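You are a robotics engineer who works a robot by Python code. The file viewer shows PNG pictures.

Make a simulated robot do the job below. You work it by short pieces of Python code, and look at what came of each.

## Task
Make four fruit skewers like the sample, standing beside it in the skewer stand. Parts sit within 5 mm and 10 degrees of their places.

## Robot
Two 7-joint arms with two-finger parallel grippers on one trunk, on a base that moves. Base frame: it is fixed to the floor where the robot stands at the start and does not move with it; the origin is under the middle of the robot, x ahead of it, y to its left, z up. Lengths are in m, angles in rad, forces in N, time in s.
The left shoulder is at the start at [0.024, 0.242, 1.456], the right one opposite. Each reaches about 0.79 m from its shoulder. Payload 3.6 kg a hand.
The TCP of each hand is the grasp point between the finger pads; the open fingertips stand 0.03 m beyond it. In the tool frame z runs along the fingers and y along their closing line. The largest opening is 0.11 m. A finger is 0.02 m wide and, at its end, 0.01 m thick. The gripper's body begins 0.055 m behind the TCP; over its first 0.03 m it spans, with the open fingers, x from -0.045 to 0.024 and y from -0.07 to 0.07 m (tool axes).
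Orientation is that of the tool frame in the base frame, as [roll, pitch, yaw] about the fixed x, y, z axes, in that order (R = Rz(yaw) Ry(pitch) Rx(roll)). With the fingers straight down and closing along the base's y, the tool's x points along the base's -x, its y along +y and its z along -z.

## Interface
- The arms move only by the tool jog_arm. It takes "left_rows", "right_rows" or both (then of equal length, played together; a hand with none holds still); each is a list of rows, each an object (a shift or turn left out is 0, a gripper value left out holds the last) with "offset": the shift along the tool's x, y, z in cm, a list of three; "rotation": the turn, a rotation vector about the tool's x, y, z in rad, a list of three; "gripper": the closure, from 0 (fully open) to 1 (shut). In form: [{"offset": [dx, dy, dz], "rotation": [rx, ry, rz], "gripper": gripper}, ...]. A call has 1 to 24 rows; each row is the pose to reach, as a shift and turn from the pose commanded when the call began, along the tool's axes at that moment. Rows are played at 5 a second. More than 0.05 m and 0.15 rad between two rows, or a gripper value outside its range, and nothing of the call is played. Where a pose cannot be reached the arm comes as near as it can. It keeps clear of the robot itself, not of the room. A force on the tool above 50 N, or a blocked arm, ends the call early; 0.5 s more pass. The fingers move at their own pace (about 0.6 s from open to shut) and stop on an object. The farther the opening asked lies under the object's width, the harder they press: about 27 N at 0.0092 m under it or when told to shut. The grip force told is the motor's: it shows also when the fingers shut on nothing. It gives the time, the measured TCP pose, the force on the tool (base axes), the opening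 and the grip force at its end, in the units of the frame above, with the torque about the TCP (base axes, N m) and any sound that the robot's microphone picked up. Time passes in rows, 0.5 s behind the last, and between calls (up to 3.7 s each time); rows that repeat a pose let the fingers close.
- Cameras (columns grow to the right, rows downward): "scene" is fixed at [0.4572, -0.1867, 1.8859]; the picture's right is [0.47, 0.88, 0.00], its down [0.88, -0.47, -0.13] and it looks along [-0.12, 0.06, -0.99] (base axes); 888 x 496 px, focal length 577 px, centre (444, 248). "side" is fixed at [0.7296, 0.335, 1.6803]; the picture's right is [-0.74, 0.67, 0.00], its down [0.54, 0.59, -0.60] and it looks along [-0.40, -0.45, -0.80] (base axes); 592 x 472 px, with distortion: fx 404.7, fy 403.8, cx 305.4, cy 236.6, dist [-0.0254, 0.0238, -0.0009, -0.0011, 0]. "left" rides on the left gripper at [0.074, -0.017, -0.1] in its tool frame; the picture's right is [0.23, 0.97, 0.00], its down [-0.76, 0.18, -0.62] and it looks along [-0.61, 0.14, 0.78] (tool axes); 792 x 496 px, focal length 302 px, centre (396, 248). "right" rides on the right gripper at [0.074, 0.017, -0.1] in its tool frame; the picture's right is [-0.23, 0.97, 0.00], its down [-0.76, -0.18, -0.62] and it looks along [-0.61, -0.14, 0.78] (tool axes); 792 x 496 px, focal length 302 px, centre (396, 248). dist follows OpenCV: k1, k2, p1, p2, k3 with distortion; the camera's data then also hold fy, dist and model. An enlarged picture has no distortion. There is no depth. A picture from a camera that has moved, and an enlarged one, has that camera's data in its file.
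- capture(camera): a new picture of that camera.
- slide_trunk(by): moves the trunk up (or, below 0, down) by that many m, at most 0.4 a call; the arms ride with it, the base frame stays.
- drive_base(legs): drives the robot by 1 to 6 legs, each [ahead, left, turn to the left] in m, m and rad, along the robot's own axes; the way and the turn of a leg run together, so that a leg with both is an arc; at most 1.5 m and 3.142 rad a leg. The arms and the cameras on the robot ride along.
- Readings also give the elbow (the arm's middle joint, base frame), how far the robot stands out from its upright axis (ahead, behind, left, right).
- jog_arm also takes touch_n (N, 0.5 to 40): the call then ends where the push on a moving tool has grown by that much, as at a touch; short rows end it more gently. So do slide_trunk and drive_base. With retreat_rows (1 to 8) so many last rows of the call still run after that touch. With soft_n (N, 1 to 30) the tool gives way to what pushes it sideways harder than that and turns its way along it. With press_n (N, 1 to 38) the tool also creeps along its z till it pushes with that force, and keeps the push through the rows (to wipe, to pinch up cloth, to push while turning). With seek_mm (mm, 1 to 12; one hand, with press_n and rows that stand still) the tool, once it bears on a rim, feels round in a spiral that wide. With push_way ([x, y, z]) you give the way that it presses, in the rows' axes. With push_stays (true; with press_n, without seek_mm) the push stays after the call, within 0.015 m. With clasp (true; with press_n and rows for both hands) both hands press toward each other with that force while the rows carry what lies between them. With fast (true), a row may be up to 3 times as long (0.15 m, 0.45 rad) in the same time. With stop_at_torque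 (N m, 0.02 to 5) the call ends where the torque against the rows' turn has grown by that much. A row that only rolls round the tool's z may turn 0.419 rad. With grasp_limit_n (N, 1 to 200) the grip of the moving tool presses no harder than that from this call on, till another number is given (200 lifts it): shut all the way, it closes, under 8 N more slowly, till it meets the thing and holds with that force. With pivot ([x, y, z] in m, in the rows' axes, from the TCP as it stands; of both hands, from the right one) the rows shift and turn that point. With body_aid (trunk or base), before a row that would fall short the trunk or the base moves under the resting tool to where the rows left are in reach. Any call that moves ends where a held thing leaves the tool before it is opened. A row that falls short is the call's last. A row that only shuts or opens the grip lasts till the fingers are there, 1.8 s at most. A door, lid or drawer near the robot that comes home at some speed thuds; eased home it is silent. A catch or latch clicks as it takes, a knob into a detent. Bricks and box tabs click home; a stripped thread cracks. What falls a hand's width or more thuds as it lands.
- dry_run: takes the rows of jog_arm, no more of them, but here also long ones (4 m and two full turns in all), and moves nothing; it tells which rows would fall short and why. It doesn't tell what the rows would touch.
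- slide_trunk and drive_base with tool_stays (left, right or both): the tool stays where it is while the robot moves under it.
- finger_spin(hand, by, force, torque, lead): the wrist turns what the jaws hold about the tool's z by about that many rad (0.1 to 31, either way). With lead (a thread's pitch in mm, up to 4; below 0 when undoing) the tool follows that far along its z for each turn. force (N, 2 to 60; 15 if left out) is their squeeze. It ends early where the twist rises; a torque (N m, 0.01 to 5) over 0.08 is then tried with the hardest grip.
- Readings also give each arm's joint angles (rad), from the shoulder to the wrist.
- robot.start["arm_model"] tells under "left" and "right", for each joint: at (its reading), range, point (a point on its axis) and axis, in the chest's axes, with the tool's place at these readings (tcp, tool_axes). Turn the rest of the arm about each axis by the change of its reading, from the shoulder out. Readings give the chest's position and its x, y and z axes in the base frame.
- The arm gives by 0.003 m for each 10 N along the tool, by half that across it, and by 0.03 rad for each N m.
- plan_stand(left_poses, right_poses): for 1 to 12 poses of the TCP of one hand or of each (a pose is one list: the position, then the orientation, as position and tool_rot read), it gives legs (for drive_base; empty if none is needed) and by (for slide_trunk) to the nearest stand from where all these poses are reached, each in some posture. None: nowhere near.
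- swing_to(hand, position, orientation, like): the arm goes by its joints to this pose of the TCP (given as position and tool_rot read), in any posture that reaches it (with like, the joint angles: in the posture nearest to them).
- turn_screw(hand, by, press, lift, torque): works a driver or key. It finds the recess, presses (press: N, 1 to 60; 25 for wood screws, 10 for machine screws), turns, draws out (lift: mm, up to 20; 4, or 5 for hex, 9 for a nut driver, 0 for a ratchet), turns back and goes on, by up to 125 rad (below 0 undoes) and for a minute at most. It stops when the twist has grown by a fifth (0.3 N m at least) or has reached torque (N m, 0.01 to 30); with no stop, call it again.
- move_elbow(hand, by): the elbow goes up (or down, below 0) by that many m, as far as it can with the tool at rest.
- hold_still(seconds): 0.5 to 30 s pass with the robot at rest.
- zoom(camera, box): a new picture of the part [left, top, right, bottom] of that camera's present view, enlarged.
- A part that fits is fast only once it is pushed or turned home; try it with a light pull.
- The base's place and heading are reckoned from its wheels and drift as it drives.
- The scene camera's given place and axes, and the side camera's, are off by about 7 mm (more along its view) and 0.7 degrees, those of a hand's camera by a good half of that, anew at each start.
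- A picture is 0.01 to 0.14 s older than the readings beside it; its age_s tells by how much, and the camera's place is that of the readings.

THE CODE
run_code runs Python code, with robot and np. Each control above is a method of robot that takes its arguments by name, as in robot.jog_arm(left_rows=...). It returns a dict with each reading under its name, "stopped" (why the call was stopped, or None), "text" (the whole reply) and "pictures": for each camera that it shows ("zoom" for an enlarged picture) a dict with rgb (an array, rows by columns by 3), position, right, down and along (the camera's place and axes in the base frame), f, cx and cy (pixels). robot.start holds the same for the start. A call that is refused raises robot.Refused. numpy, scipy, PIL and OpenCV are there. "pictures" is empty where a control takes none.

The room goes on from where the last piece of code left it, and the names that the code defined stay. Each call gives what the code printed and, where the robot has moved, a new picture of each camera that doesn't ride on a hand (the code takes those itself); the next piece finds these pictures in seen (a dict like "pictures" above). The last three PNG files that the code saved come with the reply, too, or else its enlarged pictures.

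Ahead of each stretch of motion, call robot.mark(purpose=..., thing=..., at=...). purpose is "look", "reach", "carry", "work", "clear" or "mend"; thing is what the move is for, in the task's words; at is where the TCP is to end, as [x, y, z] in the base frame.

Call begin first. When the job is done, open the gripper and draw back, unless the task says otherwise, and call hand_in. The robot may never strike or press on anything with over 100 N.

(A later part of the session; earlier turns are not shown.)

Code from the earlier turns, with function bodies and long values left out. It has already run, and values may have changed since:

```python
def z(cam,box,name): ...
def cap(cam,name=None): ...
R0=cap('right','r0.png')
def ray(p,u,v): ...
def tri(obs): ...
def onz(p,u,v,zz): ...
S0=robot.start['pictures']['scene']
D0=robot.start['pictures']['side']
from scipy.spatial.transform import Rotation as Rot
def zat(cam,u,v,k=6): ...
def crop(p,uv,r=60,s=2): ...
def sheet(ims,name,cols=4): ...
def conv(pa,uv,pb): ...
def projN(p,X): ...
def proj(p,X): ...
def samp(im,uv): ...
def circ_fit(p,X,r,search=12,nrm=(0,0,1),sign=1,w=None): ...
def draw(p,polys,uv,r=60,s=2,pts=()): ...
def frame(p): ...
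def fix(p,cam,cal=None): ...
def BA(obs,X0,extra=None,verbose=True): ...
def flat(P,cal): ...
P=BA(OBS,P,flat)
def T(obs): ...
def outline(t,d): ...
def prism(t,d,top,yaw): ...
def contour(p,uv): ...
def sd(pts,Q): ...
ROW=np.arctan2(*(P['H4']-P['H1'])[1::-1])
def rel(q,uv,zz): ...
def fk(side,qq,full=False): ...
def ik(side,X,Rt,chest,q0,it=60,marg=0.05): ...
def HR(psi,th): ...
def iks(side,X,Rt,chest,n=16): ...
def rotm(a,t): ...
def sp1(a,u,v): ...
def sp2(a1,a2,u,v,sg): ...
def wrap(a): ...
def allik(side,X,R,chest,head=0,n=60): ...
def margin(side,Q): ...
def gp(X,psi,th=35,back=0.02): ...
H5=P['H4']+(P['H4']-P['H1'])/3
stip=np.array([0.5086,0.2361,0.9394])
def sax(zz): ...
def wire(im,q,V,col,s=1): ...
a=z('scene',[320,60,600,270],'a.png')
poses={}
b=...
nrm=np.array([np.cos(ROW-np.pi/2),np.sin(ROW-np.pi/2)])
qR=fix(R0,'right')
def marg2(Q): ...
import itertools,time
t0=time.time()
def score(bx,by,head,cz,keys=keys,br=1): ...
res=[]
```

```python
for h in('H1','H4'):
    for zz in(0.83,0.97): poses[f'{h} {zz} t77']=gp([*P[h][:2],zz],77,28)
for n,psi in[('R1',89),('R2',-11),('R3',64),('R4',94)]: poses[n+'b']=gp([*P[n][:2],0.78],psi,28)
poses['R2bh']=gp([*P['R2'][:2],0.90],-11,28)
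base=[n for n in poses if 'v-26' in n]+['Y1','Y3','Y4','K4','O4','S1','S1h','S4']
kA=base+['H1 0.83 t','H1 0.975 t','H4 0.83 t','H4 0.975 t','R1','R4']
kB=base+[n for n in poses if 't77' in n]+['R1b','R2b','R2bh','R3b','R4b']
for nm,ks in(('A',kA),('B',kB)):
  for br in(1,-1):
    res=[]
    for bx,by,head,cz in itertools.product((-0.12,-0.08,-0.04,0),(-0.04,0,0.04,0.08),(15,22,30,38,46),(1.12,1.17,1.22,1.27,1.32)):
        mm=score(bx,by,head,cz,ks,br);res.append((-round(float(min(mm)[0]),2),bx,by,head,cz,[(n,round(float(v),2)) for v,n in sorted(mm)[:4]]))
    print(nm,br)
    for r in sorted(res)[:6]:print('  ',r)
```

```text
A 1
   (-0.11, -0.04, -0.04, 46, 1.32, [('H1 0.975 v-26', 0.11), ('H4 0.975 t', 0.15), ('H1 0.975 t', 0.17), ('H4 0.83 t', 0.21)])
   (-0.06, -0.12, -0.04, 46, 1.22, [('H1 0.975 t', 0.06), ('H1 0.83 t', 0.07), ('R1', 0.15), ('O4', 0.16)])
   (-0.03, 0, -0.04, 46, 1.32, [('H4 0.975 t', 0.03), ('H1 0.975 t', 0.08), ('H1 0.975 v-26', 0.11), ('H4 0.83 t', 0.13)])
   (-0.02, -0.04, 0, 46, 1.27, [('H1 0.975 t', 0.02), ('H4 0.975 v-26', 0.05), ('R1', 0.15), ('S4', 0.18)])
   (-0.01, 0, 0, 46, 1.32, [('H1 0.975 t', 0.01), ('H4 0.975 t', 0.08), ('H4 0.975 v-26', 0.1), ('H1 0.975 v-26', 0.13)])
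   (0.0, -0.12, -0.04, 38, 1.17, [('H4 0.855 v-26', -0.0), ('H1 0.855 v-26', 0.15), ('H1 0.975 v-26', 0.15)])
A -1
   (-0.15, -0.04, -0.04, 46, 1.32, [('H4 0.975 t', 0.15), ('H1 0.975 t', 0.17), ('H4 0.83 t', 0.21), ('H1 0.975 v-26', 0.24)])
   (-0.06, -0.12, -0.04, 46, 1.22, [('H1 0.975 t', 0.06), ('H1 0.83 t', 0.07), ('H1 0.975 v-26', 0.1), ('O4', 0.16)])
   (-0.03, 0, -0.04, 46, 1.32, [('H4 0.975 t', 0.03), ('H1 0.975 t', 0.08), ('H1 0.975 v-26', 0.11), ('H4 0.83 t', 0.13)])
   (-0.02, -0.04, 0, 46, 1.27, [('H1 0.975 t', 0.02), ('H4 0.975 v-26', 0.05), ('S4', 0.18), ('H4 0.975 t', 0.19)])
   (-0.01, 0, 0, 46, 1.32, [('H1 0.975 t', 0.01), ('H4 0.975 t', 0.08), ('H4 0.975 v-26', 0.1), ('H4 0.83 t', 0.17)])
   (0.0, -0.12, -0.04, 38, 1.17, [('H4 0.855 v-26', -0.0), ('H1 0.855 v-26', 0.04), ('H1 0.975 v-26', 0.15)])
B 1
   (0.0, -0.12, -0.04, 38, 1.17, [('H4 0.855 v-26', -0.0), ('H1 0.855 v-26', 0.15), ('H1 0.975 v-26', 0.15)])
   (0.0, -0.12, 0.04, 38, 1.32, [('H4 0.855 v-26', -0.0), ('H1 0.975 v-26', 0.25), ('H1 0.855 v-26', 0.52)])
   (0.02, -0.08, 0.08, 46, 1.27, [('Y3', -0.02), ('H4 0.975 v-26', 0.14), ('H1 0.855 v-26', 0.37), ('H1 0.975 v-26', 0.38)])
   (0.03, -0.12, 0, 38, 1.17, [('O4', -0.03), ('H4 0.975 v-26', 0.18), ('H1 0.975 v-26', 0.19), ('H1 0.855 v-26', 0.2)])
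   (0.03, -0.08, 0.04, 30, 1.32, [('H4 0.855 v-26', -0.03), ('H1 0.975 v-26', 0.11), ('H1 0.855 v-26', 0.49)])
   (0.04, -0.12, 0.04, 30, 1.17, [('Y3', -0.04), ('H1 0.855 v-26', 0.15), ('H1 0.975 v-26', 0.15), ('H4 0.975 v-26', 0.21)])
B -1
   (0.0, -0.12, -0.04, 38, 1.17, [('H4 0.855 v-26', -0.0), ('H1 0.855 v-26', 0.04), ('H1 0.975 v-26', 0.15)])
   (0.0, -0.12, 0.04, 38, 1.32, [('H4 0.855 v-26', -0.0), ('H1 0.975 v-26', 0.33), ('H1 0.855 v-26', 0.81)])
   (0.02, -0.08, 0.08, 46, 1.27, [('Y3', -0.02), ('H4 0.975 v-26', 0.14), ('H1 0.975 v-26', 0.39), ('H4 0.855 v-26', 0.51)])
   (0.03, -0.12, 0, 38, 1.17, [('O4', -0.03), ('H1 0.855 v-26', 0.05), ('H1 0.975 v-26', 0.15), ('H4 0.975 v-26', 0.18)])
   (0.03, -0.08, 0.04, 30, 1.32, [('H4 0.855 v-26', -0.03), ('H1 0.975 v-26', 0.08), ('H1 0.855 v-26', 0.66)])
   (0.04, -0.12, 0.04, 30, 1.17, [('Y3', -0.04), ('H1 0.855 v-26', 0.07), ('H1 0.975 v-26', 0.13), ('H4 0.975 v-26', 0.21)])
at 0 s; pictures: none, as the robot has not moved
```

```python
def table(bx,by,head,czs,ks):
    print('stand',bx,by,head,czs)
    for n in ks:
        X,R=poses[n];row=[]
        for cz in czs:
            Q,E=allik('right',X,R,np.array([bx,by,cz]),np.radians(head),140);o=[]
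            for br in(1,-1):
                s=(Q[:,5]*br>0)&(Q[:,2]>0)&(Q[:,1]<1.5)&(E[:,2]>0.98)
                o.append('%5.2f'%marg2(Q[s]).max() if s.any() else '  -  ')
            row.append('/'.join(o))
        Q,E=allik('right',X,R,np.array([bx,by,czs[1]]),np.radians(head),140);s=(Q[:,5]>0)&(Q[:,2]>0)&(Q[:,1]<1.5)&(E[:,2]>0.98)
        print('%-14s'%n,' | '.join(row),Q[s][marg2(Q[s]).argmax()].round(2) if s.any() else '')
ks=list(dict.fromkeys(kA+kB))
table(-0.04,-0.04,46,(1.27,1.32,1.37),ks)
table(-0.03,0.0,38,(1.27,1.32,1.37),ks)
```

```text
stand -0.04 -0.04 46 (1.27, 1.32, 1.37)
H1 0.855 v-26   0.31/ 0.52 |  0.49/ 0.65 |  0.40/ 0.81 [-0.03  0.09  0.35  1.86  2.36  2.37  0.05]
H1 0.975 v-26   0.12/ 0.11 |  0.12/ 0.30 |  0.26/ 0.47 [ 1.88 -0.29  2.42  2.13  1.47  0.91 -0.75]
H4 0.855 v-26   0.40/ 0.40 |  0.38/ 0.40 |  0.27/ 0.27 [ 0.63 -0.02  0.06  0.97  2.46  1.95  0.58]
H4 0.975 v-26   0.11/ 0.11 |  0.28/ 0.28 |  0.40/ 0.40 [ 0.7  -0.1   0.17  1.29  1.89  2.58  0.06]
Y1              0.50/ 0.52 |  0.49/ 0.49 |  0.50/ 0.50 [ 0.5   0.09  2.05  1.63  2.11  1.78 -2.34]
Y3              0.71/ 0.72 |  0.60/ 0.60 |  0.29/ 0.29 [-0.33  0.99  0.02  1.05 -2.25  1.19 -1.05]
Y4              0.60/ 0.61 |  0.59/ 0.59 |  0.28/ 0.28 [ 0.48  0.19  1.16  1.04  2.25  1.71 -2.02]
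K4              0.53/ 0.53 |  0.52/ 0.52 |  0.49/ 0.51 [ 0.27  0.13  2.05  1.57  2.24  1.89 -1.34]
O4              0.54/ 0.39 |  0.27/ 0.27 |   -  /  -   [-0.54  1.05  0.02  0.72 -1.72  1.01 -0.32]
S1              0.30/ 0.30 |  0.43/ 0.43 |  0.41/ 0.45 [ 0.6   0.04  2.12  2.08  1.85  2.17 -2.05]
S1h             0.16/ 0.16 |  0.26/ 0.26 |  0.37/ 0.37 [ 0.61  0.1   2.01  2.26  1.45  2.58 -2.4 ]
S4              0.14/ 0.14 |  0.28/ 0.28 |  0.25/ 0.44 [-0.46 -0.06  0.76  2.23  2.56  2.33 -0.48]
H1 0.83 t        -  /  -   |  0.52/ 0.58 |  0.47/ 0.54 [-0.27  0.13  0.06  1.94  2.34  1.7   0.52]
H1 0.975 t      0.00/ 0.00 |  0.17/ 0.17 |  0.29/ 0.29 [-0.14  0.33  0.02  2.34  1.99  2.56  0.01]
H4 0.83 t       0.20/ 0.20 |  0.22/ 0.22 |  0.24/ 0.24 [ 0.45 -0.18  0.02  1.07  2.06  1.57  0.7 ]
H4 0.975 t      0.15/ 0.15 |  0.16/ 0.16 |  0.18/ 0.18 [ 0.5  -0.24  0.02  1.5   1.76  2.12  0.18]
R1              0.22/ 0.33 |  0.22/ 0.46 |  0.22/ 0.52 [-0.72  0.36  0.02  1.99  2.64  1.18  0.84]
R4              0.43/ 0.63 |  0.54/ 0.66 |  0.41/ 0.41 [-0.61  0.59  0.68  1.15 -2.31  0.76 -0.43]
H1 0.83 t77     0.41/ 0.22 |  0.35/ 0.41 |  0.34/ 0.51 [-0.45  0.75  0.02  1.85 -2.51  1.05 -0.74]
H1 0.97 t77     0.20/ 0.20 |  0.29/ 0.26 |  0.40/ 0.24 [-0.55  0.84  0.35  2.23 -2.53  1.46 -0.7 ]
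H4 0.83 t77     0.19/ 0.23 |  0.16/ 0.29 |  0.15/ 0.38 [ 0.42 -0.24  0.57  1.29  2.7   1.53 -1.51]
H4 0.97 t77     0.37/ 0.22 |  0.30/ 0.11 |  0.23/ 0.16 [ 0.43 -0.1   0.28  1.67  2.56  2.11 -1.47]
R1b             0.39/ 0.54 |  0.46/ 0.57 |  0.54/ 0.62 [-0.69  0.4   0.39  1.76 -2.39  1.2  -1.59]
R2b             0.28/ 0.41 |  0.24/ 0.58 |  0.23/ 0.64 [-0.51 -0.02  0.35  1.92  2.62  1.24  0.42]
R2bh            0.03/ 0.03 |  0.18/ 0.18 |  0.30/ 0.34 [-0.72  0.68  0.09  2.34  2.68  1.75  0.88]
R3b             0.63/ 0.52 |  0.73/ 0.67 |  0.65/ 0.65 [-0.43  0.72  0.24  1.34 -2.12  0.94 -1.16]
R4b              -  /  -   |   -  /  -   |   -  /  -   
stand -0.03 0.0 38 (1.27, 1.32, 1.37)
H1 0.855 v-26   0.30/ 0.40 |  0.50/ 0.65 |  0.41/ 0.75 [ 0.    0.09  0.28  1.83  2.35  2.37 -0.02]
H1 0.975 v-26   0.07/ 0.07 |  0.07/ 0.07 |  0.22/ 0.29 [ 1.93 -0.31  2.49  2.1   1.44  0.83 -0.76]
H4 0.855 v-26   0.29/ 0.29 |  0.30/ 0.30 |  0.28/ 0.28 [ 0.62 -0.1   0.02  0.98  2.41  1.96  0.52]
H4 0.975 v-26   0.06/ 0.06 |  0.26/ 0.26 |  0.29/ 0.29 [ 0.68 -0.14  0.06  1.3   1.91  2.6   0.03]
Y1              0.50/ 0.54 |  0.52/ 0.52 |  0.53/ 0.53 [ 0.59  0.12  2.01  1.56  2.04  1.7  -2.38]
Y3              0.70/ 0.70 |  0.47/ 0.47 |  0.09/ 0.09 [ 0.39  0.38  1.24  0.92  2.38  1.69 -2.05]
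Y4              0.60/ 0.62 |  0.50/ 0.50 |  0.13/ 0.13 [ 0.48  0.22  0.94  0.95  2.36  1.7  -1.97]
K4              0.59/ 0.60 |  0.58/ 0.55 |  0.55/ 0.51 [ 0.34  0.18  1.97  1.49  2.18  1.84 -1.37]
O4              0.38/ 0.38 | -0.03/-0.03 |   -  /  -   [-0.06  0.98  0.02  0.42 -2.12  1.2  -0.59]
S1              0.37/ 0.37 |  0.48/ 0.49 |  0.44/ 0.51 [ 0.73  0.09  2.09  2.02  1.81  2.03 -2.09]
S1h             0.23/ 0.23 |  0.32/ 0.32 |  0.44/ 0.44 [ 0.65  0.09  1.9   2.19  1.46  2.51 -2.37]
S4              0.19/ 0.19 |  0.33/ 0.33 |  0.29/ 0.48 [-0.39 -0.02  0.72  2.19  2.5   2.38 -0.61]
H1 0.83 t        -  /  -   |  0.49/ 0.52 |  0.45/ 0.50 [-0.25  0.12  0.02  1.93  2.38  1.65  0.43]
H1 0.975 t      0.02/ 0.02 |  0.18/ 0.18 |  0.30/ 0.30 [-0.12  0.22  0.02  2.33  2.01  2.46 -0.11]
H4 0.83 t       0.10/ 0.10 |  0.13/ 0.13 |  0.16/ 0.16 [ 0.41 -0.27  0.02  1.11  2.02  1.51  0.63]
H4 0.975 t      0.01/ 0.01 |  0.04/ 0.04 |  0.07/ 0.07 [ 0.46 -0.36  0.02  1.52  1.73  2.02  0.12]
R1              0.14/ 0.35 |  0.14/ 0.49 |  0.13/ 0.55 [-0.69  0.38  0.02  1.97  2.73  1.13  0.71]
R4              0.53/ 0.70 |  0.59/ 0.59 |  0.25/ 0.25 [-0.56  0.86  0.28  1.04 -1.96  0.56 -0.37]
H1 0.83 t77     0.37/ 0.21 |  0.32/ 0.44 |  0.31/ 0.56 [-0.34  0.66  0.02  1.81 -2.55  1.2  -0.98]
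H1 0.97 t77     0.24/ 0.24 |  0.33/ 0.22 |  0.44/ 0.22 [-0.54  1.22  0.13  2.18 -2.28  1.08 -0.47]
H4 0.83 t77     0.17/ 0.23 |  0.14/ 0.30 |  0.11/ 0.39 [ 0.4  -0.26  0.46  1.28  2.72  1.55 -1.55]
H4 0.97 t77     0.32/ 0.13 |  0.26/ 0.09 |  0.21/ 0.17 [ 0.42 -0.11  0.17  1.66  2.6   2.12 -1.49]
R1b             0.44/ 0.62 |  0.52/ 0.64 |  0.61/ 0.69 [-0.64  0.54  0.28  1.71 -2.32  1.19 -1.62]
R2b             0.23/ 0.43 |  0.19/ 0.62 |  0.17/ 0.67 [-0.47 -0.02  0.35  1.89  2.68  1.21  0.27]
R2bh            0.06/ 0.06 |  0.20/ 0.20 |  0.26/ 0.36 [-0.61  0.4   0.2   2.31  2.65  1.73  0.45]
R3b             0.76/ 0.53 |  0.81/ 0.72 |  0.55/ 0.55 [-0.27  0.83  0.02  1.26 -2.01  0.91 -1.23]
R4b              -  /  -   |   -  /  -   |   -  /  -
at 0 s; pictures: none, as the robot has not moved
```

```python
def score(bx,by,head,cz,keys=keys,br=1,early=True):
    ch=np.array([bx,by,cz]);mm=[]
    for n in keys:
        X,R=poses[n];Q,E=allik('right',X,R,ch,np.radians(head),70)
        s=(Q[:,5]*br>0)&(Q[:,2]<0.3)&(Q[:,1]<1.8)&(E[:,2]>1.0);mm.append((marg2(Q[s]).max() if s.any() else -1,n))
        if early and mm[-1][0]<0:break
    return mm
for br in(1,-1):
    res=[]
    for bx,by,head,cz in itertools.product((-0.04,0),(-0.04,0,0.04,0.08),(0,8,15,22,30,38,46),(1.12,1.17,1.22,1.27,1.32)):
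        mm=score(bx,by,head,cz,kA,br);res.append((-round(float(min(mm)[0]),2),bx,by,head,cz,[(n,round(float(v),2)) for v,n in sorted(mm)[:4]]))
    print(br)
    for r in sorted(res)[:8]:print('  ',r)
    for hd in(0,15,22,30,38):print('   best in place',sorted([r for r in res if r[1]==0 and r[2]==0 and r[3]==hd])[0])
```

```text
1
   (0.0, 0, -0.04, 15, 1.12, [('H4 0.855 v-26', -0.0), ('H1 0.855 v-26', 0.67), ('H1 0.975 v-26', 0.68)])
   (0.0, 0, 0.04, 15, 1.32, [('H4 0.855 v-26', -0.0), ('H1 0.855 v-26', 0.6), ('H1 0.975 v-26', 0.63)])
   (0.01, -0.04, 0.04, 22, 1.22, [('O4', -0.01), ('Y4', 0.43), ('Y3', 0.44), ('H4 0.855 v-26', 0.46)])
   (0.02, -0.04, -0.04, 22, 1.12, [('H4 0.855 v-26', -0.02), ('H1 0.855 v-26', 0.7), ('H1 0.975 v-26', 0.71)])
   (0.04, -0.04, 0.08, 15, 1.22, [('Y3', -0.04), ('H4 0.855 v-26', 0.41), ('H4 0.975 v-26', 0.57), ('H1 0.975 v-26', 0.66)])
   (0.05, -0.04, -0.04, 30, 1.27, [('H4 0.855 v-26', -0.05), ('H1 0.975 v-26', 0.58), ('H1 0.855 v-26', 0.65)])
   (0.05, -0.04, 0, 15, 1.12, [('H4 0.855 v-26', -0.05), ('H1 0.855 v-26', 0.76), ('H1 0.975 v-26', 0.77)])
   (0.05, 0, 0.04, 8, 1.22, [('O4', -0.05), ('H4 0.855 v-26', 0.18), ('H4 0.975 v-26', 0.28), ('Y4', 0.28)])
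   best in place (1.0, 0, 0, 0, 1.12, [('H4 0.855 v-26', -1.0), ('H1 0.855 v-26', 0.78), ('H1 0.975 v-26', 0.81)])
   best in place (1.0, 0, 0, 15, 1.12, [('K4', -1.0), ('H4 0.975 v-26', 0.32), ('H4 0.855 v-26', 0.32), ('Y1', 0.49)])
   best in place (1.0, 0, 0, 22, 1.12, [('Y1', -1.0), ('H1 0.855 v-26', 0.47), ('H1 0.975 v-26', 0.48), ('H4 0.975 v-26', 0.54)])
   best in place (1.0, 0, 0, 30, 1.12, [('Y1', -1.0), ('H1 0.855 v-26', 0.34), ('H1 0.975 v-26', 0.35), ('H4 0.855 v-26', 0.76)])
   best in place (1.0, 0, 0, 38, 1.12, [('Y1', -1.0), ('H1 0.855 v-26', 0.22), ('H1 0.975 v-26', 0.22), ('H4 0.855 v-26', 0.8)])
-1
   (-0.17, 0, 0.04, 8, 1.17, [('R4', 0.17), ('R1', 0.22), ('H4 0.855 v-26', 0.25), ('Y1', 0.25)])
   (-0.1, 0, 0.04, 8, 1.12, [('R1', 0.1), ('S4', 0.22), ('R4', 0.25), ('Y4', 0.26)])
   (-0.01, 0, 0, 8, 1.12, [('H4 0.975 v-26', 0.01), ('H4 0.855 v-26', 0.04), ('R1', 0.11), ('H4 0.83 t', 0.16)])
   (0.0, 0, -0.04, 15, 1.12, [('H4 0.855 v-26', -0.0), ('H1 0.975 v-26', 0.48), ('H1 0.855 v-26', 0.67)])
   (0.0, 0, 0.04, 15, 1.32, [('H4 0.855 v-26', -0.0), ('H1 0.975 v-26', 0.63), ('H1 0.855 v-26', 0.88)])
   (0.01, -0.04, 0.04, 22, 1.22, [('O4', -0.01), ('Y1', 0.08), ('Y4', 0.43), ('Y3', 0.44)])
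   (0.02, -0.04, -0.04, 22, 1.12, [('H4 0.855 v-26', -0.02), ('H1 0.975 v-26', 0.48), ('H1 0.855 v-26', 0.7)])
   (0.05, -0.04, -0.04, 30, 1.27, [('H4 0.855 v-26', -0.05), ('H1 0.975 v-26', 0.58), ('H1 0.855 v-26', 0.77)])
   best in place (1.0, 0, 0, 0, 1.12, [('H4 0.855 v-26', -1.0), ('H1 0.975 v-26', 0.5), ('H1 0.855 v-26', 0.81)])
   best in place (1.0, 0, 0, 15, 1.12, [('K4', -1.0), ('Y3', 0.12), ('Y4', 0.15), ('H4 0.975 v-26', 0.32)])
   best in place (1.0, 0, 0, 22, 1.12, [('Y1', -1.0), ('H1 0.855 v-26', 0.47), ('H1 0.975 v-26', 0.48), ('H4 0.975 v-26', 0.54)])
   best in place (1.0, 0, 0, 30, 1.12, [('Y1', -1.0), ('H1 0.855 v-26', 0.34), ('H1 0.975 v-26', 0.35), ('H4 0.975 v-26', 0.56)])
   best in place (1.0, 0, 0, 38, 1.12, [('Y1', -1.0), ('H1 0.855 v-26', 0.22), ('H1 0.975 v-26', 0.22), ('H4 0.975 v-26', 0.51)])
at 0 s; pictures: none, as the robot has not moved
```

```python
def table(bx,by,head,cz,ks):
    print('stand',bx,by,head,cz)
    for n in ks:
        X,R=poses[n];o=[]
        Q,E=allik('right',X,R,np.array([bx,by,cz]),np.radians(head),140)
        for br in(1,-1):
            s=(Q[:,5]*br>0)&(Q[:,1]<1.7)&(E[:,2]>1.0)&(Q[:,2]<1.5)
            if s.any():
                m=marg2(Q[s]);i=m.argmax();o.append('%5.2f %s e%.2f q3[%.1f %.1f]'%(m[i],np.array2string(Q[s][i],formatter={'float':lambda v:'%5.2f'%v}),E[s][i,2],Q[s][:,2].min(),Q[s][:,2].max()))
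            else:o.append(' - ')
        print('%-14s'%n,' | '.join(o))
table(0,0,22,1.24,kA)
table(0,0,32,1.30,kA)
```

```text
stand 0 0 22 1.24
H1 0.855 v-26   0.63 [ 1.40  0.85 -1.94  1.88 -2.23  1.35  1.57] e1.19 q3[-2.5 -0.9] |  0.63 [ 1.37  0.86 -1.90  1.88  1.67 -1.37 -0.81] e1.19 q3[-2.5 -0.6]
H1 0.975 v-26   0.47 [ 1.83  0.89 -2.09  2.04 -1.97  1.45  1.53] e1.28 q3[-2.5 -0.9] |  0.47 [ 1.83  0.89 -2.09  2.04  2.00 -1.45 -0.78] e1.28 q3[-2.5 -0.6]
H4 0.855 v-26   0.43 [ 1.38  0.03 -1.90  0.88 -1.91  1.41  1.31] e1.17 q3[-2.5 -0.0] |  0.43 [ 1.38  0.03 -1.90  0.88  2.03 -1.41 -1.03] e1.17 q3[-2.5 -0.0]
H4 0.975 v-26   0.54 [ 1.46  0.14 -1.57  1.10 -2.24  1.82  1.22] e1.21 q3[-2.5 -0.1] |  0.54 [ 1.46  0.14 -1.57  1.10  2.05 -1.82 -0.77] e1.21 q3[-2.5 -0.1]
Y1              0.68 [ 0.93  1.59 -1.86  1.83 -2.09  0.79  0.05] e1.22 q3[-2.5 0.4] |  0.34 [-0.77  1.65 -0.24  1.83  1.45 -0.68 -2.66] e1.23 q3[-2.5 0.5]
Y3              0.74 [ 1.11  1.16 -1.79  1.19 -1.78  1.06 -0.87] e1.17 q3[-2.5 1.5] |  0.52 [ 0.63  0.11  1.05  1.19  0.16 -1.98  2.18] e1.00 q3[-2.5 1.5]
Y4              0.67 [ 1.21  0.85 -1.86  1.12 -1.85  1.13 -0.85] e1.15 q3[-2.5 1.5] |  0.40 [ 0.62  0.00  0.68  1.12  0.28 -1.99  2.36] e1.00 q3[-2.5 1.5]
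K4              0.71 [ 0.53  1.70 -1.64  1.80 -1.92  0.55  0.99] e1.25 q3[-1.6 0.6] |  0.71 [ 0.53  1.70 -1.64  1.80  1.50 -0.55 -1.87] e1.25 q3[-1.6 0.7]
O4              0.54 [ 1.12  1.31 -2.01  0.99 -1.34  0.93 -0.15] e1.18 q3[-2.5 1.5] |  0.41 [ 0.06  1.05 -0.09  0.99  1.58 -1.52 -2.60] e1.08 q3[-2.5 1.5]
S1              0.13 [-0.96  0.78  0.72  2.24 -2.74  1.87  0.08] e1.10 q3[0.7 0.7] |  0.27 [-0.82  0.65  0.72  2.24  1.64 -2.09 -1.86] e1.06 q3[0.7 0.8]
S1h             0.09 [-1.06  0.83  0.98  2.35 -2.64  2.05  0.05] e1.13 q3[0.9 1.5] |  0.16 [-0.70  0.64  0.90  2.35  2.13 -2.63 -1.47] e1.05 q3[0.9 1.5]
S4              0.18 [ 1.70  1.46 -2.38  2.34 -2.43  1.28  1.25] e1.23 q3[-2.5 -0.0] |  0.18 [ 1.70  1.46 -2.38  2.34  1.42 -1.28 -1.18] e1.23 q3[-2.5 0.1]
H1 0.83 t       0.25 [ 0.35  0.66 -0.90  2.04  2.61  2.10  0.82] e1.00 q3[-2.5 -0.9] |  0.47 [ 1.32  0.72 -2.09  2.04  1.11 -1.65 -0.38] e1.16 q3[-2.5 -0.9]
H1 0.975 t      0.20 [ 1.97  0.67 -2.34  2.31 -2.55  1.54  1.88] e1.32 q3[-2.5 -0.9] |  0.20 [ 1.97  0.67 -2.34  2.31  1.50 -1.54 -0.35] e1.32 q3[-2.5 -0.9]
H4 0.83 t       0.36 [ 1.34 -0.04 -2.05  1.10 -2.49  1.45  1.61] e1.16 q3[-2.5 -0.3] |  0.43 [ 1.08  0.03 -1.57  1.10  1.18 -1.74 -0.78] e1.09 q3[-2.5 -0.3]
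H4 0.975 t      0.46 [ 1.67  0.05 -1.97  1.38 -2.36  1.66  1.52] e1.26 q3[-2.5 -0.4] |  0.51 [ 1.38  0.11 -1.57  1.38  1.61 -2.05 -0.58] e1.18 q3[-2.5 -0.4]
R1              0.18 [-0.42  0.70 -0.35  2.21  2.68  1.53  0.66] e1.01 q3[-2.5 -0.4] |  0.30 [ 1.10  1.05 -2.23  2.21  0.53 -1.46 -0.53] e1.14 q3[-2.5 -0.4]
R4              0.83 [ 0.42  1.44 -1.27  1.39 -2.03  0.30  0.52] e1.18 q3[-2.5 0.5] |  0.65 [ 0.97  1.44 -1.90  1.39  1.20 -0.22 -2.35] e1.19 q3[-2.5 0.5]
stand 0 0 32 1.3
H1 0.855 v-26   0.54 [ 1.27  1.01 -2.01  1.90 -2.33  1.16  1.76] e1.23 q3[-2.5 0.5] |  0.61 [ 1.22  1.02 -1.94  1.90  1.45 -1.20 -0.76] e1.23 q3[-2.5 0.5]
H1 0.975 v-26   0.37 [ 1.75  1.11 -2.20  2.14 -2.15  1.34  1.68] e1.31 q3[-2.5 -0.3] |  0.37 [ 1.75  1.11 -2.20  2.14  1.75 -1.34 -0.70] e1.31 q3[-2.5 -0.3]
H4 0.855 v-26   0.58 [ 1.31  0.25 -1.97  1.03 -1.89  1.23  1.50] e1.21 q3[-2.5 0.3] |  0.58 [ 1.31  0.25 -1.97  1.03  1.92 -1.23 -0.96] e1.21 q3[-2.5 0.3]
H4 0.975 v-26   0.78 [ 1.47  0.39 -1.79  1.31 -2.05  1.54  1.49] e1.26 q3[-2.5 0.2] |  0.80 [ 1.34  0.40 -1.57  1.31  1.91 -1.72 -0.68] e1.23 q3[-2.5 0.2]
Y1              0.75 [-0.40  1.55 -0.87  1.70 -2.12  0.39  0.39] e1.27 q3[-2.5 1.0] |  0.48 [ 0.79  1.55 -2.09  1.70  1.20 -0.36 -2.53] e1.27 q3[-2.5 1.0]
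Y3              0.68 [ 0.90  1.25 -1.86  1.13 -1.49  0.75 -0.86] e1.22 q3[-2.5 1.5] |  0.68 [ 0.31  0.30  0.98  1.13  0.50 -1.87  2.30] e1.03 q3[-2.5 1.5]
Y4              0.67 [ 1.03  1.00 -1.86  1.12 -1.75  0.90 -0.77] e1.19 q3[-2.5 1.5] |  0.59 [ 0.39  0.19  0.65  1.12  0.50 -1.86  2.41] e1.03 q3[-2.5 1.5]
K4              0.75 [ 0.30  1.59 -1.79  1.64 -2.11  0.11  1.57] e1.28 q3[-2.5 1.2] |  0.87 [ 0.19  1.59 -1.68  1.64  1.07 -0.11 -1.50] e1.28 q3[-2.5 1.2]
O4              0.38 [ 0.82  1.29 -2.16  0.83 -0.62  0.69 -0.47] e1.21 q3[-2.5 1.5] |  0.20 [-0.24  0.99  0.13  0.83  1.58 -1.29 -2.80] e1.13 q3[-1.2 1.5]
S1              0.33 [-0.34 -0.04  1.16  2.13  2.45  2.53 -1.25] e1.00 q3[0.7 1.2] |  0.38 [-0.72  0.19  0.90  2.13  1.39 -2.13 -2.22] e1.06 q3[0.7 1.2]
S1h             0.15 [-0.61  0.19  1.09  2.29  2.68  2.71 -1.00] e1.05 q3[1.1 1.1] |  0.22 [-0.81  0.30  1.02  2.29  1.72 -2.35 -1.93] e1.09 q3[1.0 1.1]
S4              0.23 [ 1.33  1.58 -2.31  2.28 -2.62  1.04  1.49] e1.28 q3[-2.5 1.0] |  0.23 [ 1.33  1.58 -2.31  2.28  1.08 -1.04 -1.10] e1.28 q3[-2.5 1.0]
H1 0.83 t       0.50 [-0.19  0.32 -0.28  2.00  2.36  1.83  0.56] e1.00 q3[-1.3 0.2] |  0.52 [ 1.06  0.87 -2.01  2.00  0.91 -1.62 -0.30] e1.18 q3[-2.5 0.2]
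H1 0.975 t      0.14 [ 0.46  0.96 -0.90  2.37  2.70  2.41  0.90] e1.13 q3[-2.5 0.2] |  0.14 [ 1.78  0.87 -2.42  2.37  1.29 -1.65 -0.16] e1.32 q3[-2.5 0.2]
H4 0.83 t       0.40 [ 0.54  0.00 -0.72  1.14  2.43  1.81  0.88] e1.04 q3[-2.5 -0.1] |  0.60 [ 0.97  0.20 -1.57  1.14  1.08 -1.66 -0.70] e1.12 q3[-2.5 -0.1]
H4 0.975 t      0.45 [ 1.61  0.24 -2.09  1.52 -2.42  1.59  1.74] e1.30 q3[-2.5 -0.2] |  0.73 [ 1.24  0.33 -1.57  1.52  1.51 -2.04 -0.46] e1.20 q3[-2.5 -0.2]
R1              0.23 [-0.38  0.97 -0.68  2.06  2.63  1.34  1.33] e1.11 q3[-2.5 0.5] |  0.45 [ 0.75  1.09 -2.09  2.06  0.33 -1.42 -0.36] e1.17 q3[-2.5 0.5]
R4              0.73 [-0.41  1.34 -0.61  1.23 -2.13  0.08  0.76] e1.21 q3[-2.5 0.9] |  0.78 [ 0.48  1.41 -1.75  1.23 -1.19 -0.15  0.19] e1.23 q3[-2.5 1.5]
at 0 s; pictures: none, as the robot has not moved
```

```python
ST=robot.start
def pose(side,st=None):
    st=st or ST;return np.array(st[side+'_position']),Rot.from_euler('xyz',st[side+'_tool_rot']).as_matrix()
def torow(X0,R0,X,R,g=None):
    r={'offset':[float(v) for v in R0.T@(np.array(X)-X0)*100],'rotation':[float(v) for v in Rot.from_matrix(R0.T@R).as_rotvec()]}
    if g is not None:r['gripper']=float(np.clip(g,0,1))
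    return r
def emu(X,R,bx,by,head,cz):
    Rb=rotm([0,0,1],np.radians(head))[0];return Rb.T@(np.array(X)-[bx,by,cz])+[0.003,0,1.4566],Rb.T@R
Xr,Rr=pose('right');Xl,Rl=pose('left')
stand=(-0.04,-0.02,42,1.32)
seq=[gp([0.318,-0.389,0.97],140,0),gp([0.318,-0.389,0.87],140,0),gp([0.318,-0.389,1.05],140,0),gp([*P['H4'][:2],1.0],167,0),gp([*P['H4'][:2],0.87],167,0)]
r=robot.dry_run(right_rows=[torow(Xr,Rr,*emu(*s,*stand)) for s in seq],left_rows=[torow(Xl,Rl,[0.3,0.45,1.15],Rl)]*len(seq))
print(r)
```

```text
{'stopped': None, 'text': 'right hand would fall short: row 4, 5 (row 4: joint 2, 3 at its end (1 is at the shoulder); short by 0.168 m and 0.14 rad; another posture of the arm reaches the last pose; with body_aid the robot looks for a place from which the rows are in reach)', 'right hand would fall short': 'row 4, 5 (row 4: joint 2, 3 at its end (1 is at the shoulder); short by 0.168 m and 0.14 rad; another posture of the arm reaches the last pose; with body_aid the robot looks for a place from which the rows are in reach)', 'pictures': {}}
at 0 s; pictures: scene, side
```

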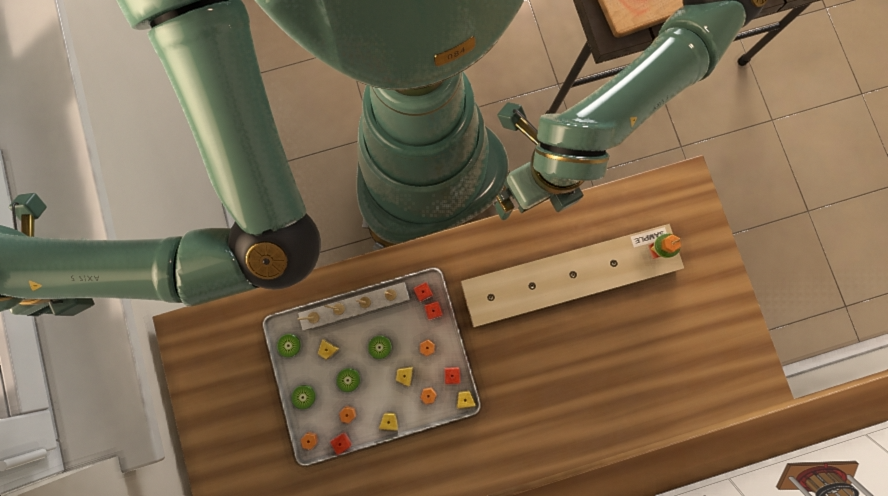

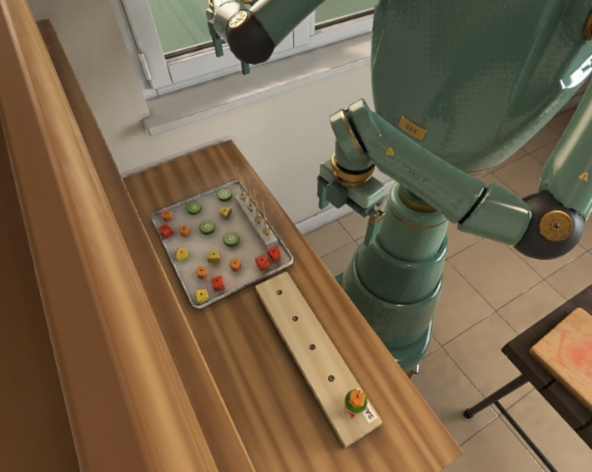

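```python
MI=np.diag([1.,-1,1])
def mdry(seq,stand):
    rows=[]
    for s in seq:
        X,R=emu(*s,*stand);rows.append(torow(Xl,Rl,MI@X,MI@R@MI))
    t=robot.dry_run(left_rows=rows)['text'];return t[:170]
def V(n,zz,psi,th=0):
    xy={'S1':(0.318,-0.389),'S2':(0.326,-0.340),'S3':(0.338,-0.291),'S4':(0.348,-0.2425)}.get(n) or P[n][:2]
    return gp([*xy,zz],psi,th)
tests={
'sticks':[V('H1',1.03,-120),V('S1',0.97,-103),V('S1',0.87,-103),V('S1',1.0,-103),V('H4',0.93,-60),V('H4',0.87,-60),V('H4',0.97,-60),V('S4',0.97,-103),V('S4',0.87,-103),V('S4',0.93,-103),V('H1',0.93,-60),V('H1',0.87,-60)],
'reds':[V('H1',1.03,-100),V('R4',0.9,4,28),V('R4',0.78,4,28),V('R4',0.9,4,28),V('H4',0.97,-13,28),V('H4',0.83,-13,28),V('H4',0.97,-13,28),V('R1',0.9,-1,28),V('R1',0.78,-1,28),V('R1',0.97,-1,28),V('H1',0.97,-13,28),V('H1',0.83,-13,28)],
'Y3':[V('H1',1.03,-120),V('Y3',0.9,-123),V('Y3',0.78,-123),V('Y3',0.9,-123),V('H1',0.97,-190),V('H4',0.97,-257),V('H4',0.855,-257)],
'Y4':[V('H1',1.03,-120),V('Y4',0.9,-109),V('Y4',0.78,-109),V('Y4',0.9,-109),V('H1',0.97,-190),V('H3',0.97,-257),V('H3',0.855,-257)],
'far':[V('H1',1.03,-120),V('O4',0.9,-101),V('O4',0.78,-101),V('O4',0.9,-101),V('H4',0.97,-86),V('H4',0.88,-86),V('H4',0.97,-86),V('K4',0.9,-103),V('K4',0.775,-103),V('K4',0.9,-103),V('H1',0.97,-70),V('H1',0.87,-70)]}
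for stand in[(0,0.04,8,1.17),(0,0.03,15,1.20),(0,0,22,1.24),(-0.02,0,30,1.28),(-0.04,-0.02,42,1.32)]:
    print(stand)
    for n,s in tests.items():print('  ',n,mdry(s,stand))
```

```text
(0, 0.04, 8, 1.17)
   sticks every row is in reach
   reds left hand would fall short: row 8, 10, 11 (row 8: joint 4 at its end (1 is at the shoulder); short by 0.024 m and 0.017 rad; another posture of the arm reaches the last p
   Y3 every row is in reach
   Y4 every row is in reach
   far every row is in reach
(0, 0.03, 15, 1.2)
   sticks every row is in reach
   reds left hand would fall short: row 8, 10, 11 (row 8: joint 4 at its end (1 is at the shoulder); short by 0.058 m and 0.035 rad; another posture of the arm reaches the last p
   Y3 every row is in reach
   Y4 every row is in reach
   far every row is in reach
(0, 0, 22, 1.24)
   sticks every row is in reach
   reds left hand would fall short: row 8, 10, 11 (row 8: joint 4 at its end (1 is at the shoulder); short by 0.047 m and 0.035 rad; another posture of the arm reaches the last p
   Y3 every row is in reach
   Y4 every row is in reach
   far every row is in reach
(-0.02, 0, 30, 1.28)
   sticks every row is in reach
   reds left hand would fall short: row 10, 11 (row 10: joint 4 at its end (1 is at the shoulder); short by 0.065 m and 0.0 rad; another posture of the arm reaches the last pose;
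   Y3 every row is in reach
   Y4 every row is in reach
   far every row is in reach
(-0.04, -0.02, 42, 1.32)
   sticks every row is in reach
   reds left hand would fall short: row 10, 11 (row 10: joint 4 at its end (1 is at the shoulder); short by 0.038 m and 0.0 rad; another posture of the arm reaches the last pose;
   Y3 every row is in reach
   Y4 left hand would fall short: row 6, 7 (row 6: joint 3, 7 at its end (1 is at the shoulder); short by 0.013 m and 0.105 rad; another posture of the arm reaches the last pos
   far every row is in reach
at 0 s; pictures: scene, side
```

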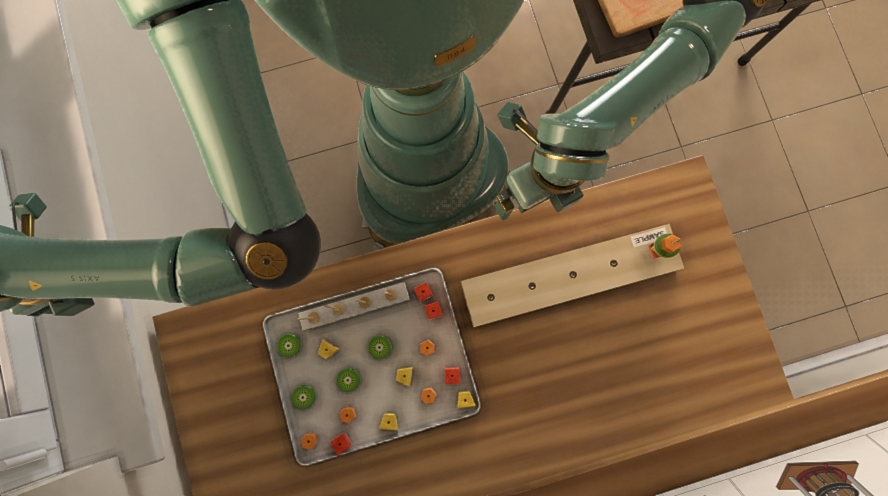

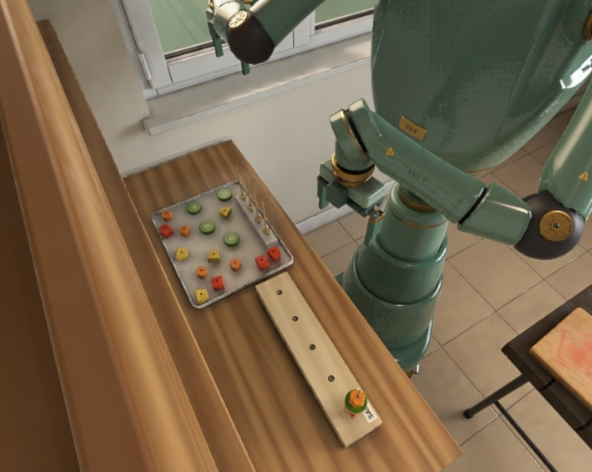

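```python
def W(x,y,zz,psi,th=0): return gp([x,y,zz],psi,th)
tests['reds']=[V('H1',1.03,-100),W(0.5,-0.3,0.98,-40,14),V('R4',0.86,4,28),V('R4',0.78,4,28),V('R4',0.86,4,28),W(0.55,-0.2,0.98,-13,28),V('H4',0.97,-13,28),V('H4',0.83,-13,28),V('H4',0.97,-13,28),W(0.5,-0.15,0.97,-8,28),V('R1',0.83,-1,28),V('R1',0.78,-1,28),V('R1',0.83,-1,28),W(0.46,-0.17,0.95,-8,28),V('H1',0.97,-13,28),V('H1',0.83,-13,28)]
tests['Y12']=[V('H1',1.03,-120),V('Y1',0.86,-150),V('Y1',0.78,-150),V('Y1',0.9,-150),V('H4',0.97,-77),V('H4',0.855,-77),V('H4',0.97,-77),V('Y2',0.86,-217),V('Y2',0.78,-217),V('H1',0.97,-100),V('H3',0.97,-77)]
for hh in('H1','H2'): tests['Y3'+hh]=[V('H1',1.03,-120),V('Y3',0.9,-123),V('Y3',0.78,-123),V('Y3',0.9,-123),W(0.5,-0.2,0.97,-190),V(hh,0.97,-257),V(hh,0.855,-257)]
for stand in[(0,0,22,1.24),(-0.02,-0.005,25,1.26),(-0.03,-0.005,28,1.27),(-0.03,-0.005,25,1.24)]:
    print(stand,[(n,mdry(s,stand)[:150]) for n,s in tests.items() if mdry(s,stand)!='every row is in reach'])
    for n,s in(('S4',V('S4',0.965,-103)),('O4',V('O4',0.78,-101)),('H4',V('H4',0.85,-77)),('H1t',V('H1',0.97,-13,28))):
        Q,E=allik('right',*s,np.array([stand[0],stand[1],stand[3]]),np.radians(stand[2]),140);k=(Q[:,5]<0)&(Q[:,2]<-0.8)
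        print('   ',n,Q[k][np.abs(Q[k][:,2]+1.5).argmin()].round(2) if k.any() else None)
```

```text
(0, 0, 22, 1.24) [('Y3H1', 'left hand would fall short: row 6, 7 (row 6: joint 3, 7 at its end (1 is at the shoulder); short by 0.004 m and 0.035 rad; another posture of the arm ')]
    S4 [ 1.19  1.62 -1.5   2.49  1.84 -1.64  0.42]
    O4 [ 0.77  1.32 -1.5   0.99  2.12 -1.03 -1.16]
    H4 [ 1.19  0.05 -1.5   0.87  1.73 -1.64 -0.08]
    H1t [ 1.21  0.87 -1.5   2.3   1.62 -2.23 -0.36]
(-0.02, -0.005, 25, 1.26) [('Y3H1', 'left hand would fall short: row 6, 7 (row 6: joint 3, 7 at its end (1 is at the shoulder); short by 0.004 m and 0.035 rad; another posture of the arm ')]
    S4 [ 1.11  1.64 -1.5   2.43  1.75 -1.55  0.38]
    O4 [ 0.71  1.27 -1.5   0.84  2.22 -1.   -1.26]
    H4 [ 1.17  0.05 -1.5   0.74  1.72 -1.57 -0.19]
    H1t [ 1.16  0.93 -1.5   2.26  1.51 -2.14 -0.44]
(-0.03, -0.005, 28, 1.27) [('Y3H1', 'left hand would fall short: row 6, 7 (row 6: joint 3, 7 at its end (1 is at the shoulder); short by 0.006 m and 0.052 rad; another posture of the arm ')]
    S4 [ 1.05  1.7  -1.5   2.42  1.7  -1.46  0.34]
    O4 [ 0.64  1.26 -1.5   0.75  2.33 -0.98 -1.34]
    H4 [ 1.16  0.12 -1.5   0.75  1.72 -1.54 -0.2 ]
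    H1t [ 1.12  0.99 -1.5   2.26  1.46 -2.09 -0.46]
(-0.03, -0.005, 25, 1.24) [('Y3H1', 'left hand would fall short: row 7 (row 7: joint 3, 7 at its end (1 is at the shoulder); short by 0.01 m and 0.017 rad; another posture of the arm reac')]
    S4 [ 1.21  1.65 -1.5   2.42  1.86 -1.63  0.37]
    O4 [ 0.76  1.29 -1.5   0.86  2.2  -1.06 -1.22]
    H4 [ 1.21  0.06 -1.5   0.73  1.77 -1.6  -0.19]
    H1t [ 1.23  0.94 -1.5   2.25  1.58 -2.14 -0.46]
at 0 s; pictures: scene, side
```

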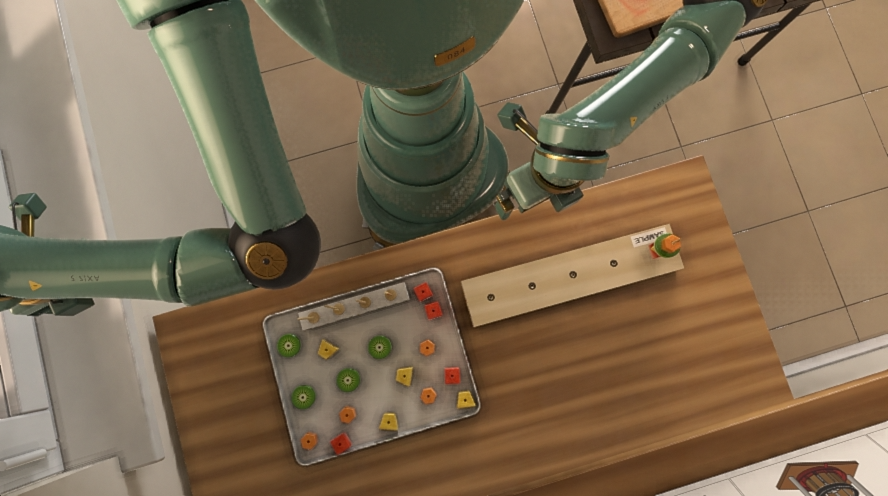

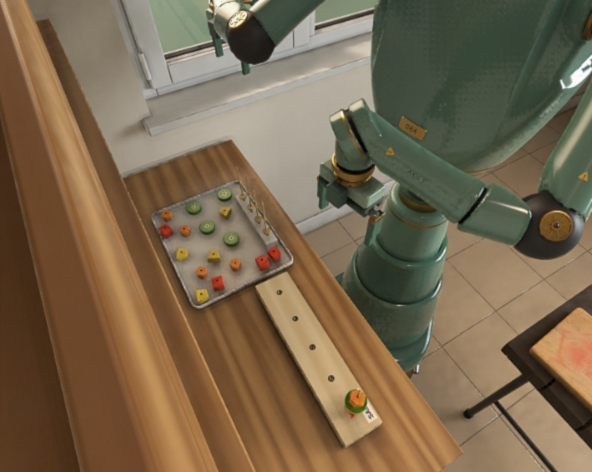

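```python
from scipy.spatial.transform import Slerp
def upd(r):
    global ST
    if 'right_position' in r or 'left_position' in r: ST={**ST,**r}
    return r
def show(r,side='right'):
    X,R=pose(side);print('t',ST['time'],'stop:',r.get('stopped'),'X',X,'psi',round(np.degrees(np.arctan2(-R[0,1],R[1,1]))%360-180,2),'zax',R[:,2].round(4),'F',ST[side+'_ft_force'],'gap',ST[side+'_finger_gap'],'grip',ST[side+'_grip_force'],'q',ST[side+'_joint angles'],'elb',ST[side+'_elbow'],'chest',ST['chest position'][2])
def G(gap): return 1-gap/0.11
def plan(start,wps,step=0.042,rstep=0.135,blend=0.05,endstep=0.012):
    """wps: list of (X,R) or (X,R,step limit on the leg that ends there); rounded corners, eased ends"""
    Xs=[np.array(start[0])]+[np.array(w[0],float) for w in wps];Rs=[start[1]]+[w[1] for w in wps]
    lim=[(w[2] if len(w)>2 and w[2] else step) for w in wps];n=len(wps)
    L=[np.linalg.norm(Xs[i+1]-Xs[i]) for i in range(n)]
    u=np.linspace(0,n,400*n+1);sl=Slerp(np.arange(n+1),Rot.from_matrix(np.array(Rs)))
    lin=lambda u:np.array([np.interp(u,np.arange(n+1),np.array(Xs)[:,k]) for k in range(3)]).T
    Xu=lin(u)
    for i in range(1,n):
        b=min(blend,0.45*L[i-1],0.45*L[i])
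        if b<1e-4: continue
        a0=i-b/L[i-1];a1=i+b/L[i];k=(u>a0)&(u<a1);t=np.where(u[k]<i,0.5*(u[k]-a0)/(i-a0),0.5+0.5*(u[k]-i)/(a1-i))[:,None]
        Xu[k]=(1-t)**2*lin(np.array([a0]))+2*t*(1-t)*Xs[i]+t**2*lin(np.array([a1]))
    Ru=sl(u);dx=np.linalg.norm(np.diff(Xu,axis=0),axis=1);dr=(Ru[:-1].inv()*Ru[1:]).magnitude()
    s=np.cumsum(dx)-dx/2;v=np.array(lim)[np.minimum(u[:-1].astype(int),n-1)]
    v=np.minimum(v,np.sqrt(endstep**2+2*0.014*np.minimum(s,s[-1]-s+1e-9).clip(0)))
    c=np.r_[0,np.cumsum(np.maximum(np.maximum(dx/v,dr/rstep),1e-9))];N=max(1,int(np.ceil(c[-1]-1e-6)))
    uu=np.interp(np.arange(1,N+1)*c[-1]/N,c,u);uu[-1]=n
    return [(np.array([np.interp(a,u,Xu[:,k]) for k in range(3)]),sl(a).as_matrix(),a) for a in uu]
def rows_of(side,wps,grip=None,**k):
    X0,R0=pose(side);pl=plan((X0,R0),wps,**k)
    return [torow(X0,R0,X,R,(grip(a) if callable(grip) else grip)) for X,R,a in pl]
STAND=(-0.02,-0.005,25,1.275);DZ=STAND[3]-1.4566
# left observer pose, camera underneath
az,el=np.radians([-62,27]);zz=np.array([np.cos(el)*np.cos(az),np.cos(el)*np.sin(az),-np.sin(el)]);xx=np.array([-np.sin(el)*np.cos(az),-np.sin(el)*np.sin(az),-np.cos(el)])
RLo=np.c_[xx,np.cross(zz,xx),zz];XLo=np.array([0.342,0.36,0.945])
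Xe,Re=emu(XLo,RLo,*STAND);print(Xe)
lrows=rows_of('left',[(Xe,Re)]);print(len(lrows),robot.dry_run(left_rows=lrows)['text'])
cam={'position':XLo+RLo@[0.074,-0.017,-0.1],'right':RLo@[0.227,0.974,0],'down':RLo@[-0.762,0.177,-0.623],'along':RLo@[-0.607,0.141,0.782],'f':302,'cx':396,'cy':248}
print(cam['position'],projN(cam,np.array([P['H1'],P['H4'],H5,stip,P['H1']+[0,0,0.17],P['H4']+[0,0,0.17]])).round())
Q,E=allik('right',*V('S4',0.965,-103),np.array([STAND[0],STAND[1],STAND[3]]),np.radians(25),30)
for a,e in zip(Q,E):
    if a[5]<0:print(a.round(2),e.round(2))
```

```text
[0.4853 0.1778 1.1266]
14 every row is in reach
[0.2694 0.4604 0.9245] [[318.  95.]
 [434.  84.]
 [501.  78.]
 [460. 218.]
 [303. 197.]
 [404. 229.]]
[ 1.98  1.65 -2.39  2.41  1.71 -1.58  0.38] [ 0.24 -0.5   1.25]
[ 1.79  1.64 -2.21  2.41  1.7  -1.56  0.38] [ 0.24 -0.5   1.26]
[ 1.61  1.63 -2.03  2.41  1.7  -1.54  0.37] [ 0.24 -0.5   1.26]
[ 1.43  1.63 -1.86  2.41  1.69 -1.53  0.37] [ 0.24 -0.5   1.27]
[ 1.24  1.62 -1.68  2.41  1.69 -1.51  0.37] [ 0.24 -0.49  1.27]
[ 1.06  1.62 -1.5   2.41  1.69 -1.5   0.37] [ 0.24 -0.49  1.27]
[ 0.88  1.63 -1.33  2.41  1.68 -1.49  0.37] [ 0.24 -0.49  1.27]
[ 0.7   1.63 -1.15  2.41  1.68 -1.47  0.37] [ 0.25 -0.49  1.28]
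[ 0.51  1.64 -0.97  2.41  1.68 -1.46  0.36] [ 0.25 -0.49  1.28]
[ 0.33  1.65 -0.8   2.41  1.67 -1.43  0.36] [ 0.25 -0.49  1.28]
[ 0.14  1.67 -0.62  2.41  1.66 -1.4   0.36] [ 0.25 -0.49  1.29]
[-0.06  1.7  -0.44  2.41  1.65 -1.35  0.35] [ 0.26 -0.49  1.3 ]
[-0.31  1.84 -0.27  2.41  1.61 -1.16  0.34] [ 0.27 -0.47  1.34]
[-0.31  0.84  0.27  2.41  2.07 -2.62  0.67] [ 0.17 -0.45  1.07]
[ 1.98 -0.27  2.39  2.41 -1.05 -0.95 -2.74] [ 0.34 -0.04  1.38]
[-0.57  2.3  -0.27  2.41  1.44 -0.59  0.38] [ 0.32 -0.38  1.43]
[-0.57  1.3   0.27  2.41  1.78 -1.87  0.42] [ 0.21 -0.5   1.2 ]
[-0.82  1.44  0.44  2.41  1.73 -1.67  0.39] [ 0.23 -0.5   1.24]
[-1.02  1.48  0.62  2.41  1.71 -1.61  0.38] [ 0.23 -0.5   1.25]
at 0 s; pictures: scene, side
```

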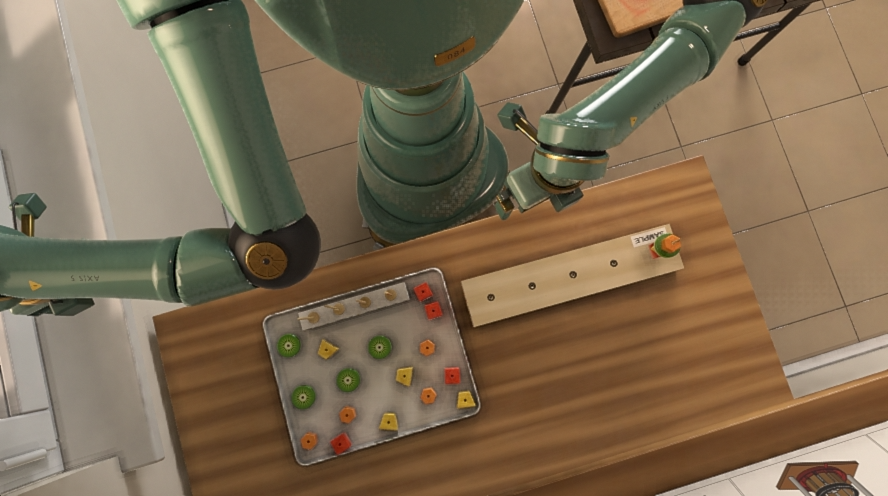

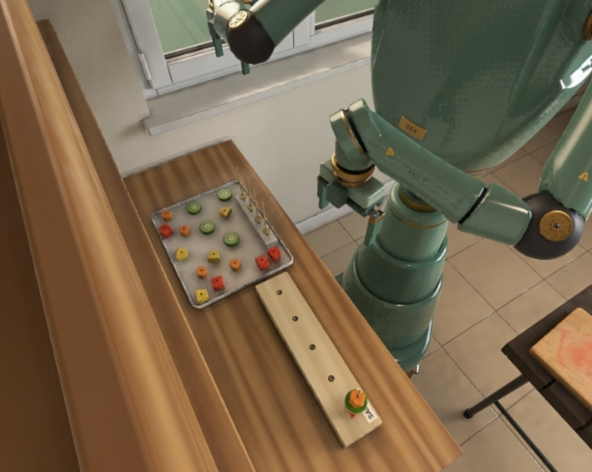

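```python
robot.mark(purpose='look',thing='the sample and the skewer stand (left hand makes room and faces them)',at=[float(v) for v in Xe])
r=upd(robot.jog_arm(left_rows=lrows));show(r,'left')
robot.mark(purpose='reach',thing='first skewer stick',at=[0.3495,-0.243,0.985])
r=upd(robot.drive_base(legs=[[-0.02,0.0,0.436]]));print(r['text'])
```

```text
t 3.3 stop: None X [0.4867 0.1794 1.1258] psi 92.82 zax [ 0.0449 -0.891  -0.4518] F [0.5, -0.5, -0.6] gap 0.1099 grip 0.0 q [0.583, 0.567, -0.55, 1.23, 2.279, -1.55, -1.007] elb [0.1923, 0.3998, 1.2415] chest 1.4569
time: 5.1
left_position: [0.3454, 0.3624, 1.1266]
left_tool_rot: [3.14, 1.097, 2.058]
left_ft_force: [-0.1, -0.1, 0.4]
left_torque: [-0.01, -0.03, -0.03]
left_finger_gap: 0.1099
left_grip_force: 0.1
left_joint angles: [0.583, 0.569, -0.55, 1.234, 2.274, -1.546, -1.002]
left_elbow: [-0.0151, 0.4387, 1.2427]
right_position: [0.3794, -0.4393, 1.1215]
right_tool_rot: [-3.14, -0.001, -2.704]
right_ft_force: [-0.1, -0.2, 0.1]
right_torque: [0.02, 0.03, -0.01]
right_finger_gap: 0.1098
right_grip_force: 0.1
right_joint angles: [1.079, 0.086, 1.74, 1.957, 1.401, 2.028, 0.4]
right_elbow: [0.3726, -0.1491, 1.3025]
trunk travel left (down, up): [-0.569, 0.194]
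robot x, y, heading: [-0.0217, -0.0023, 0.437]
stands out: [0.556, 0.312, 0.471, 0.633]
chest position: [-0.0148, -0.0038, 1.455]
chest axes: [[0.9058, 0.4235, -0.0121], [-0.4235, 0.9059, 0.0003], [0.0111, 0.0048, 0.9999]]
at 5 s; pictures: scene, side
```

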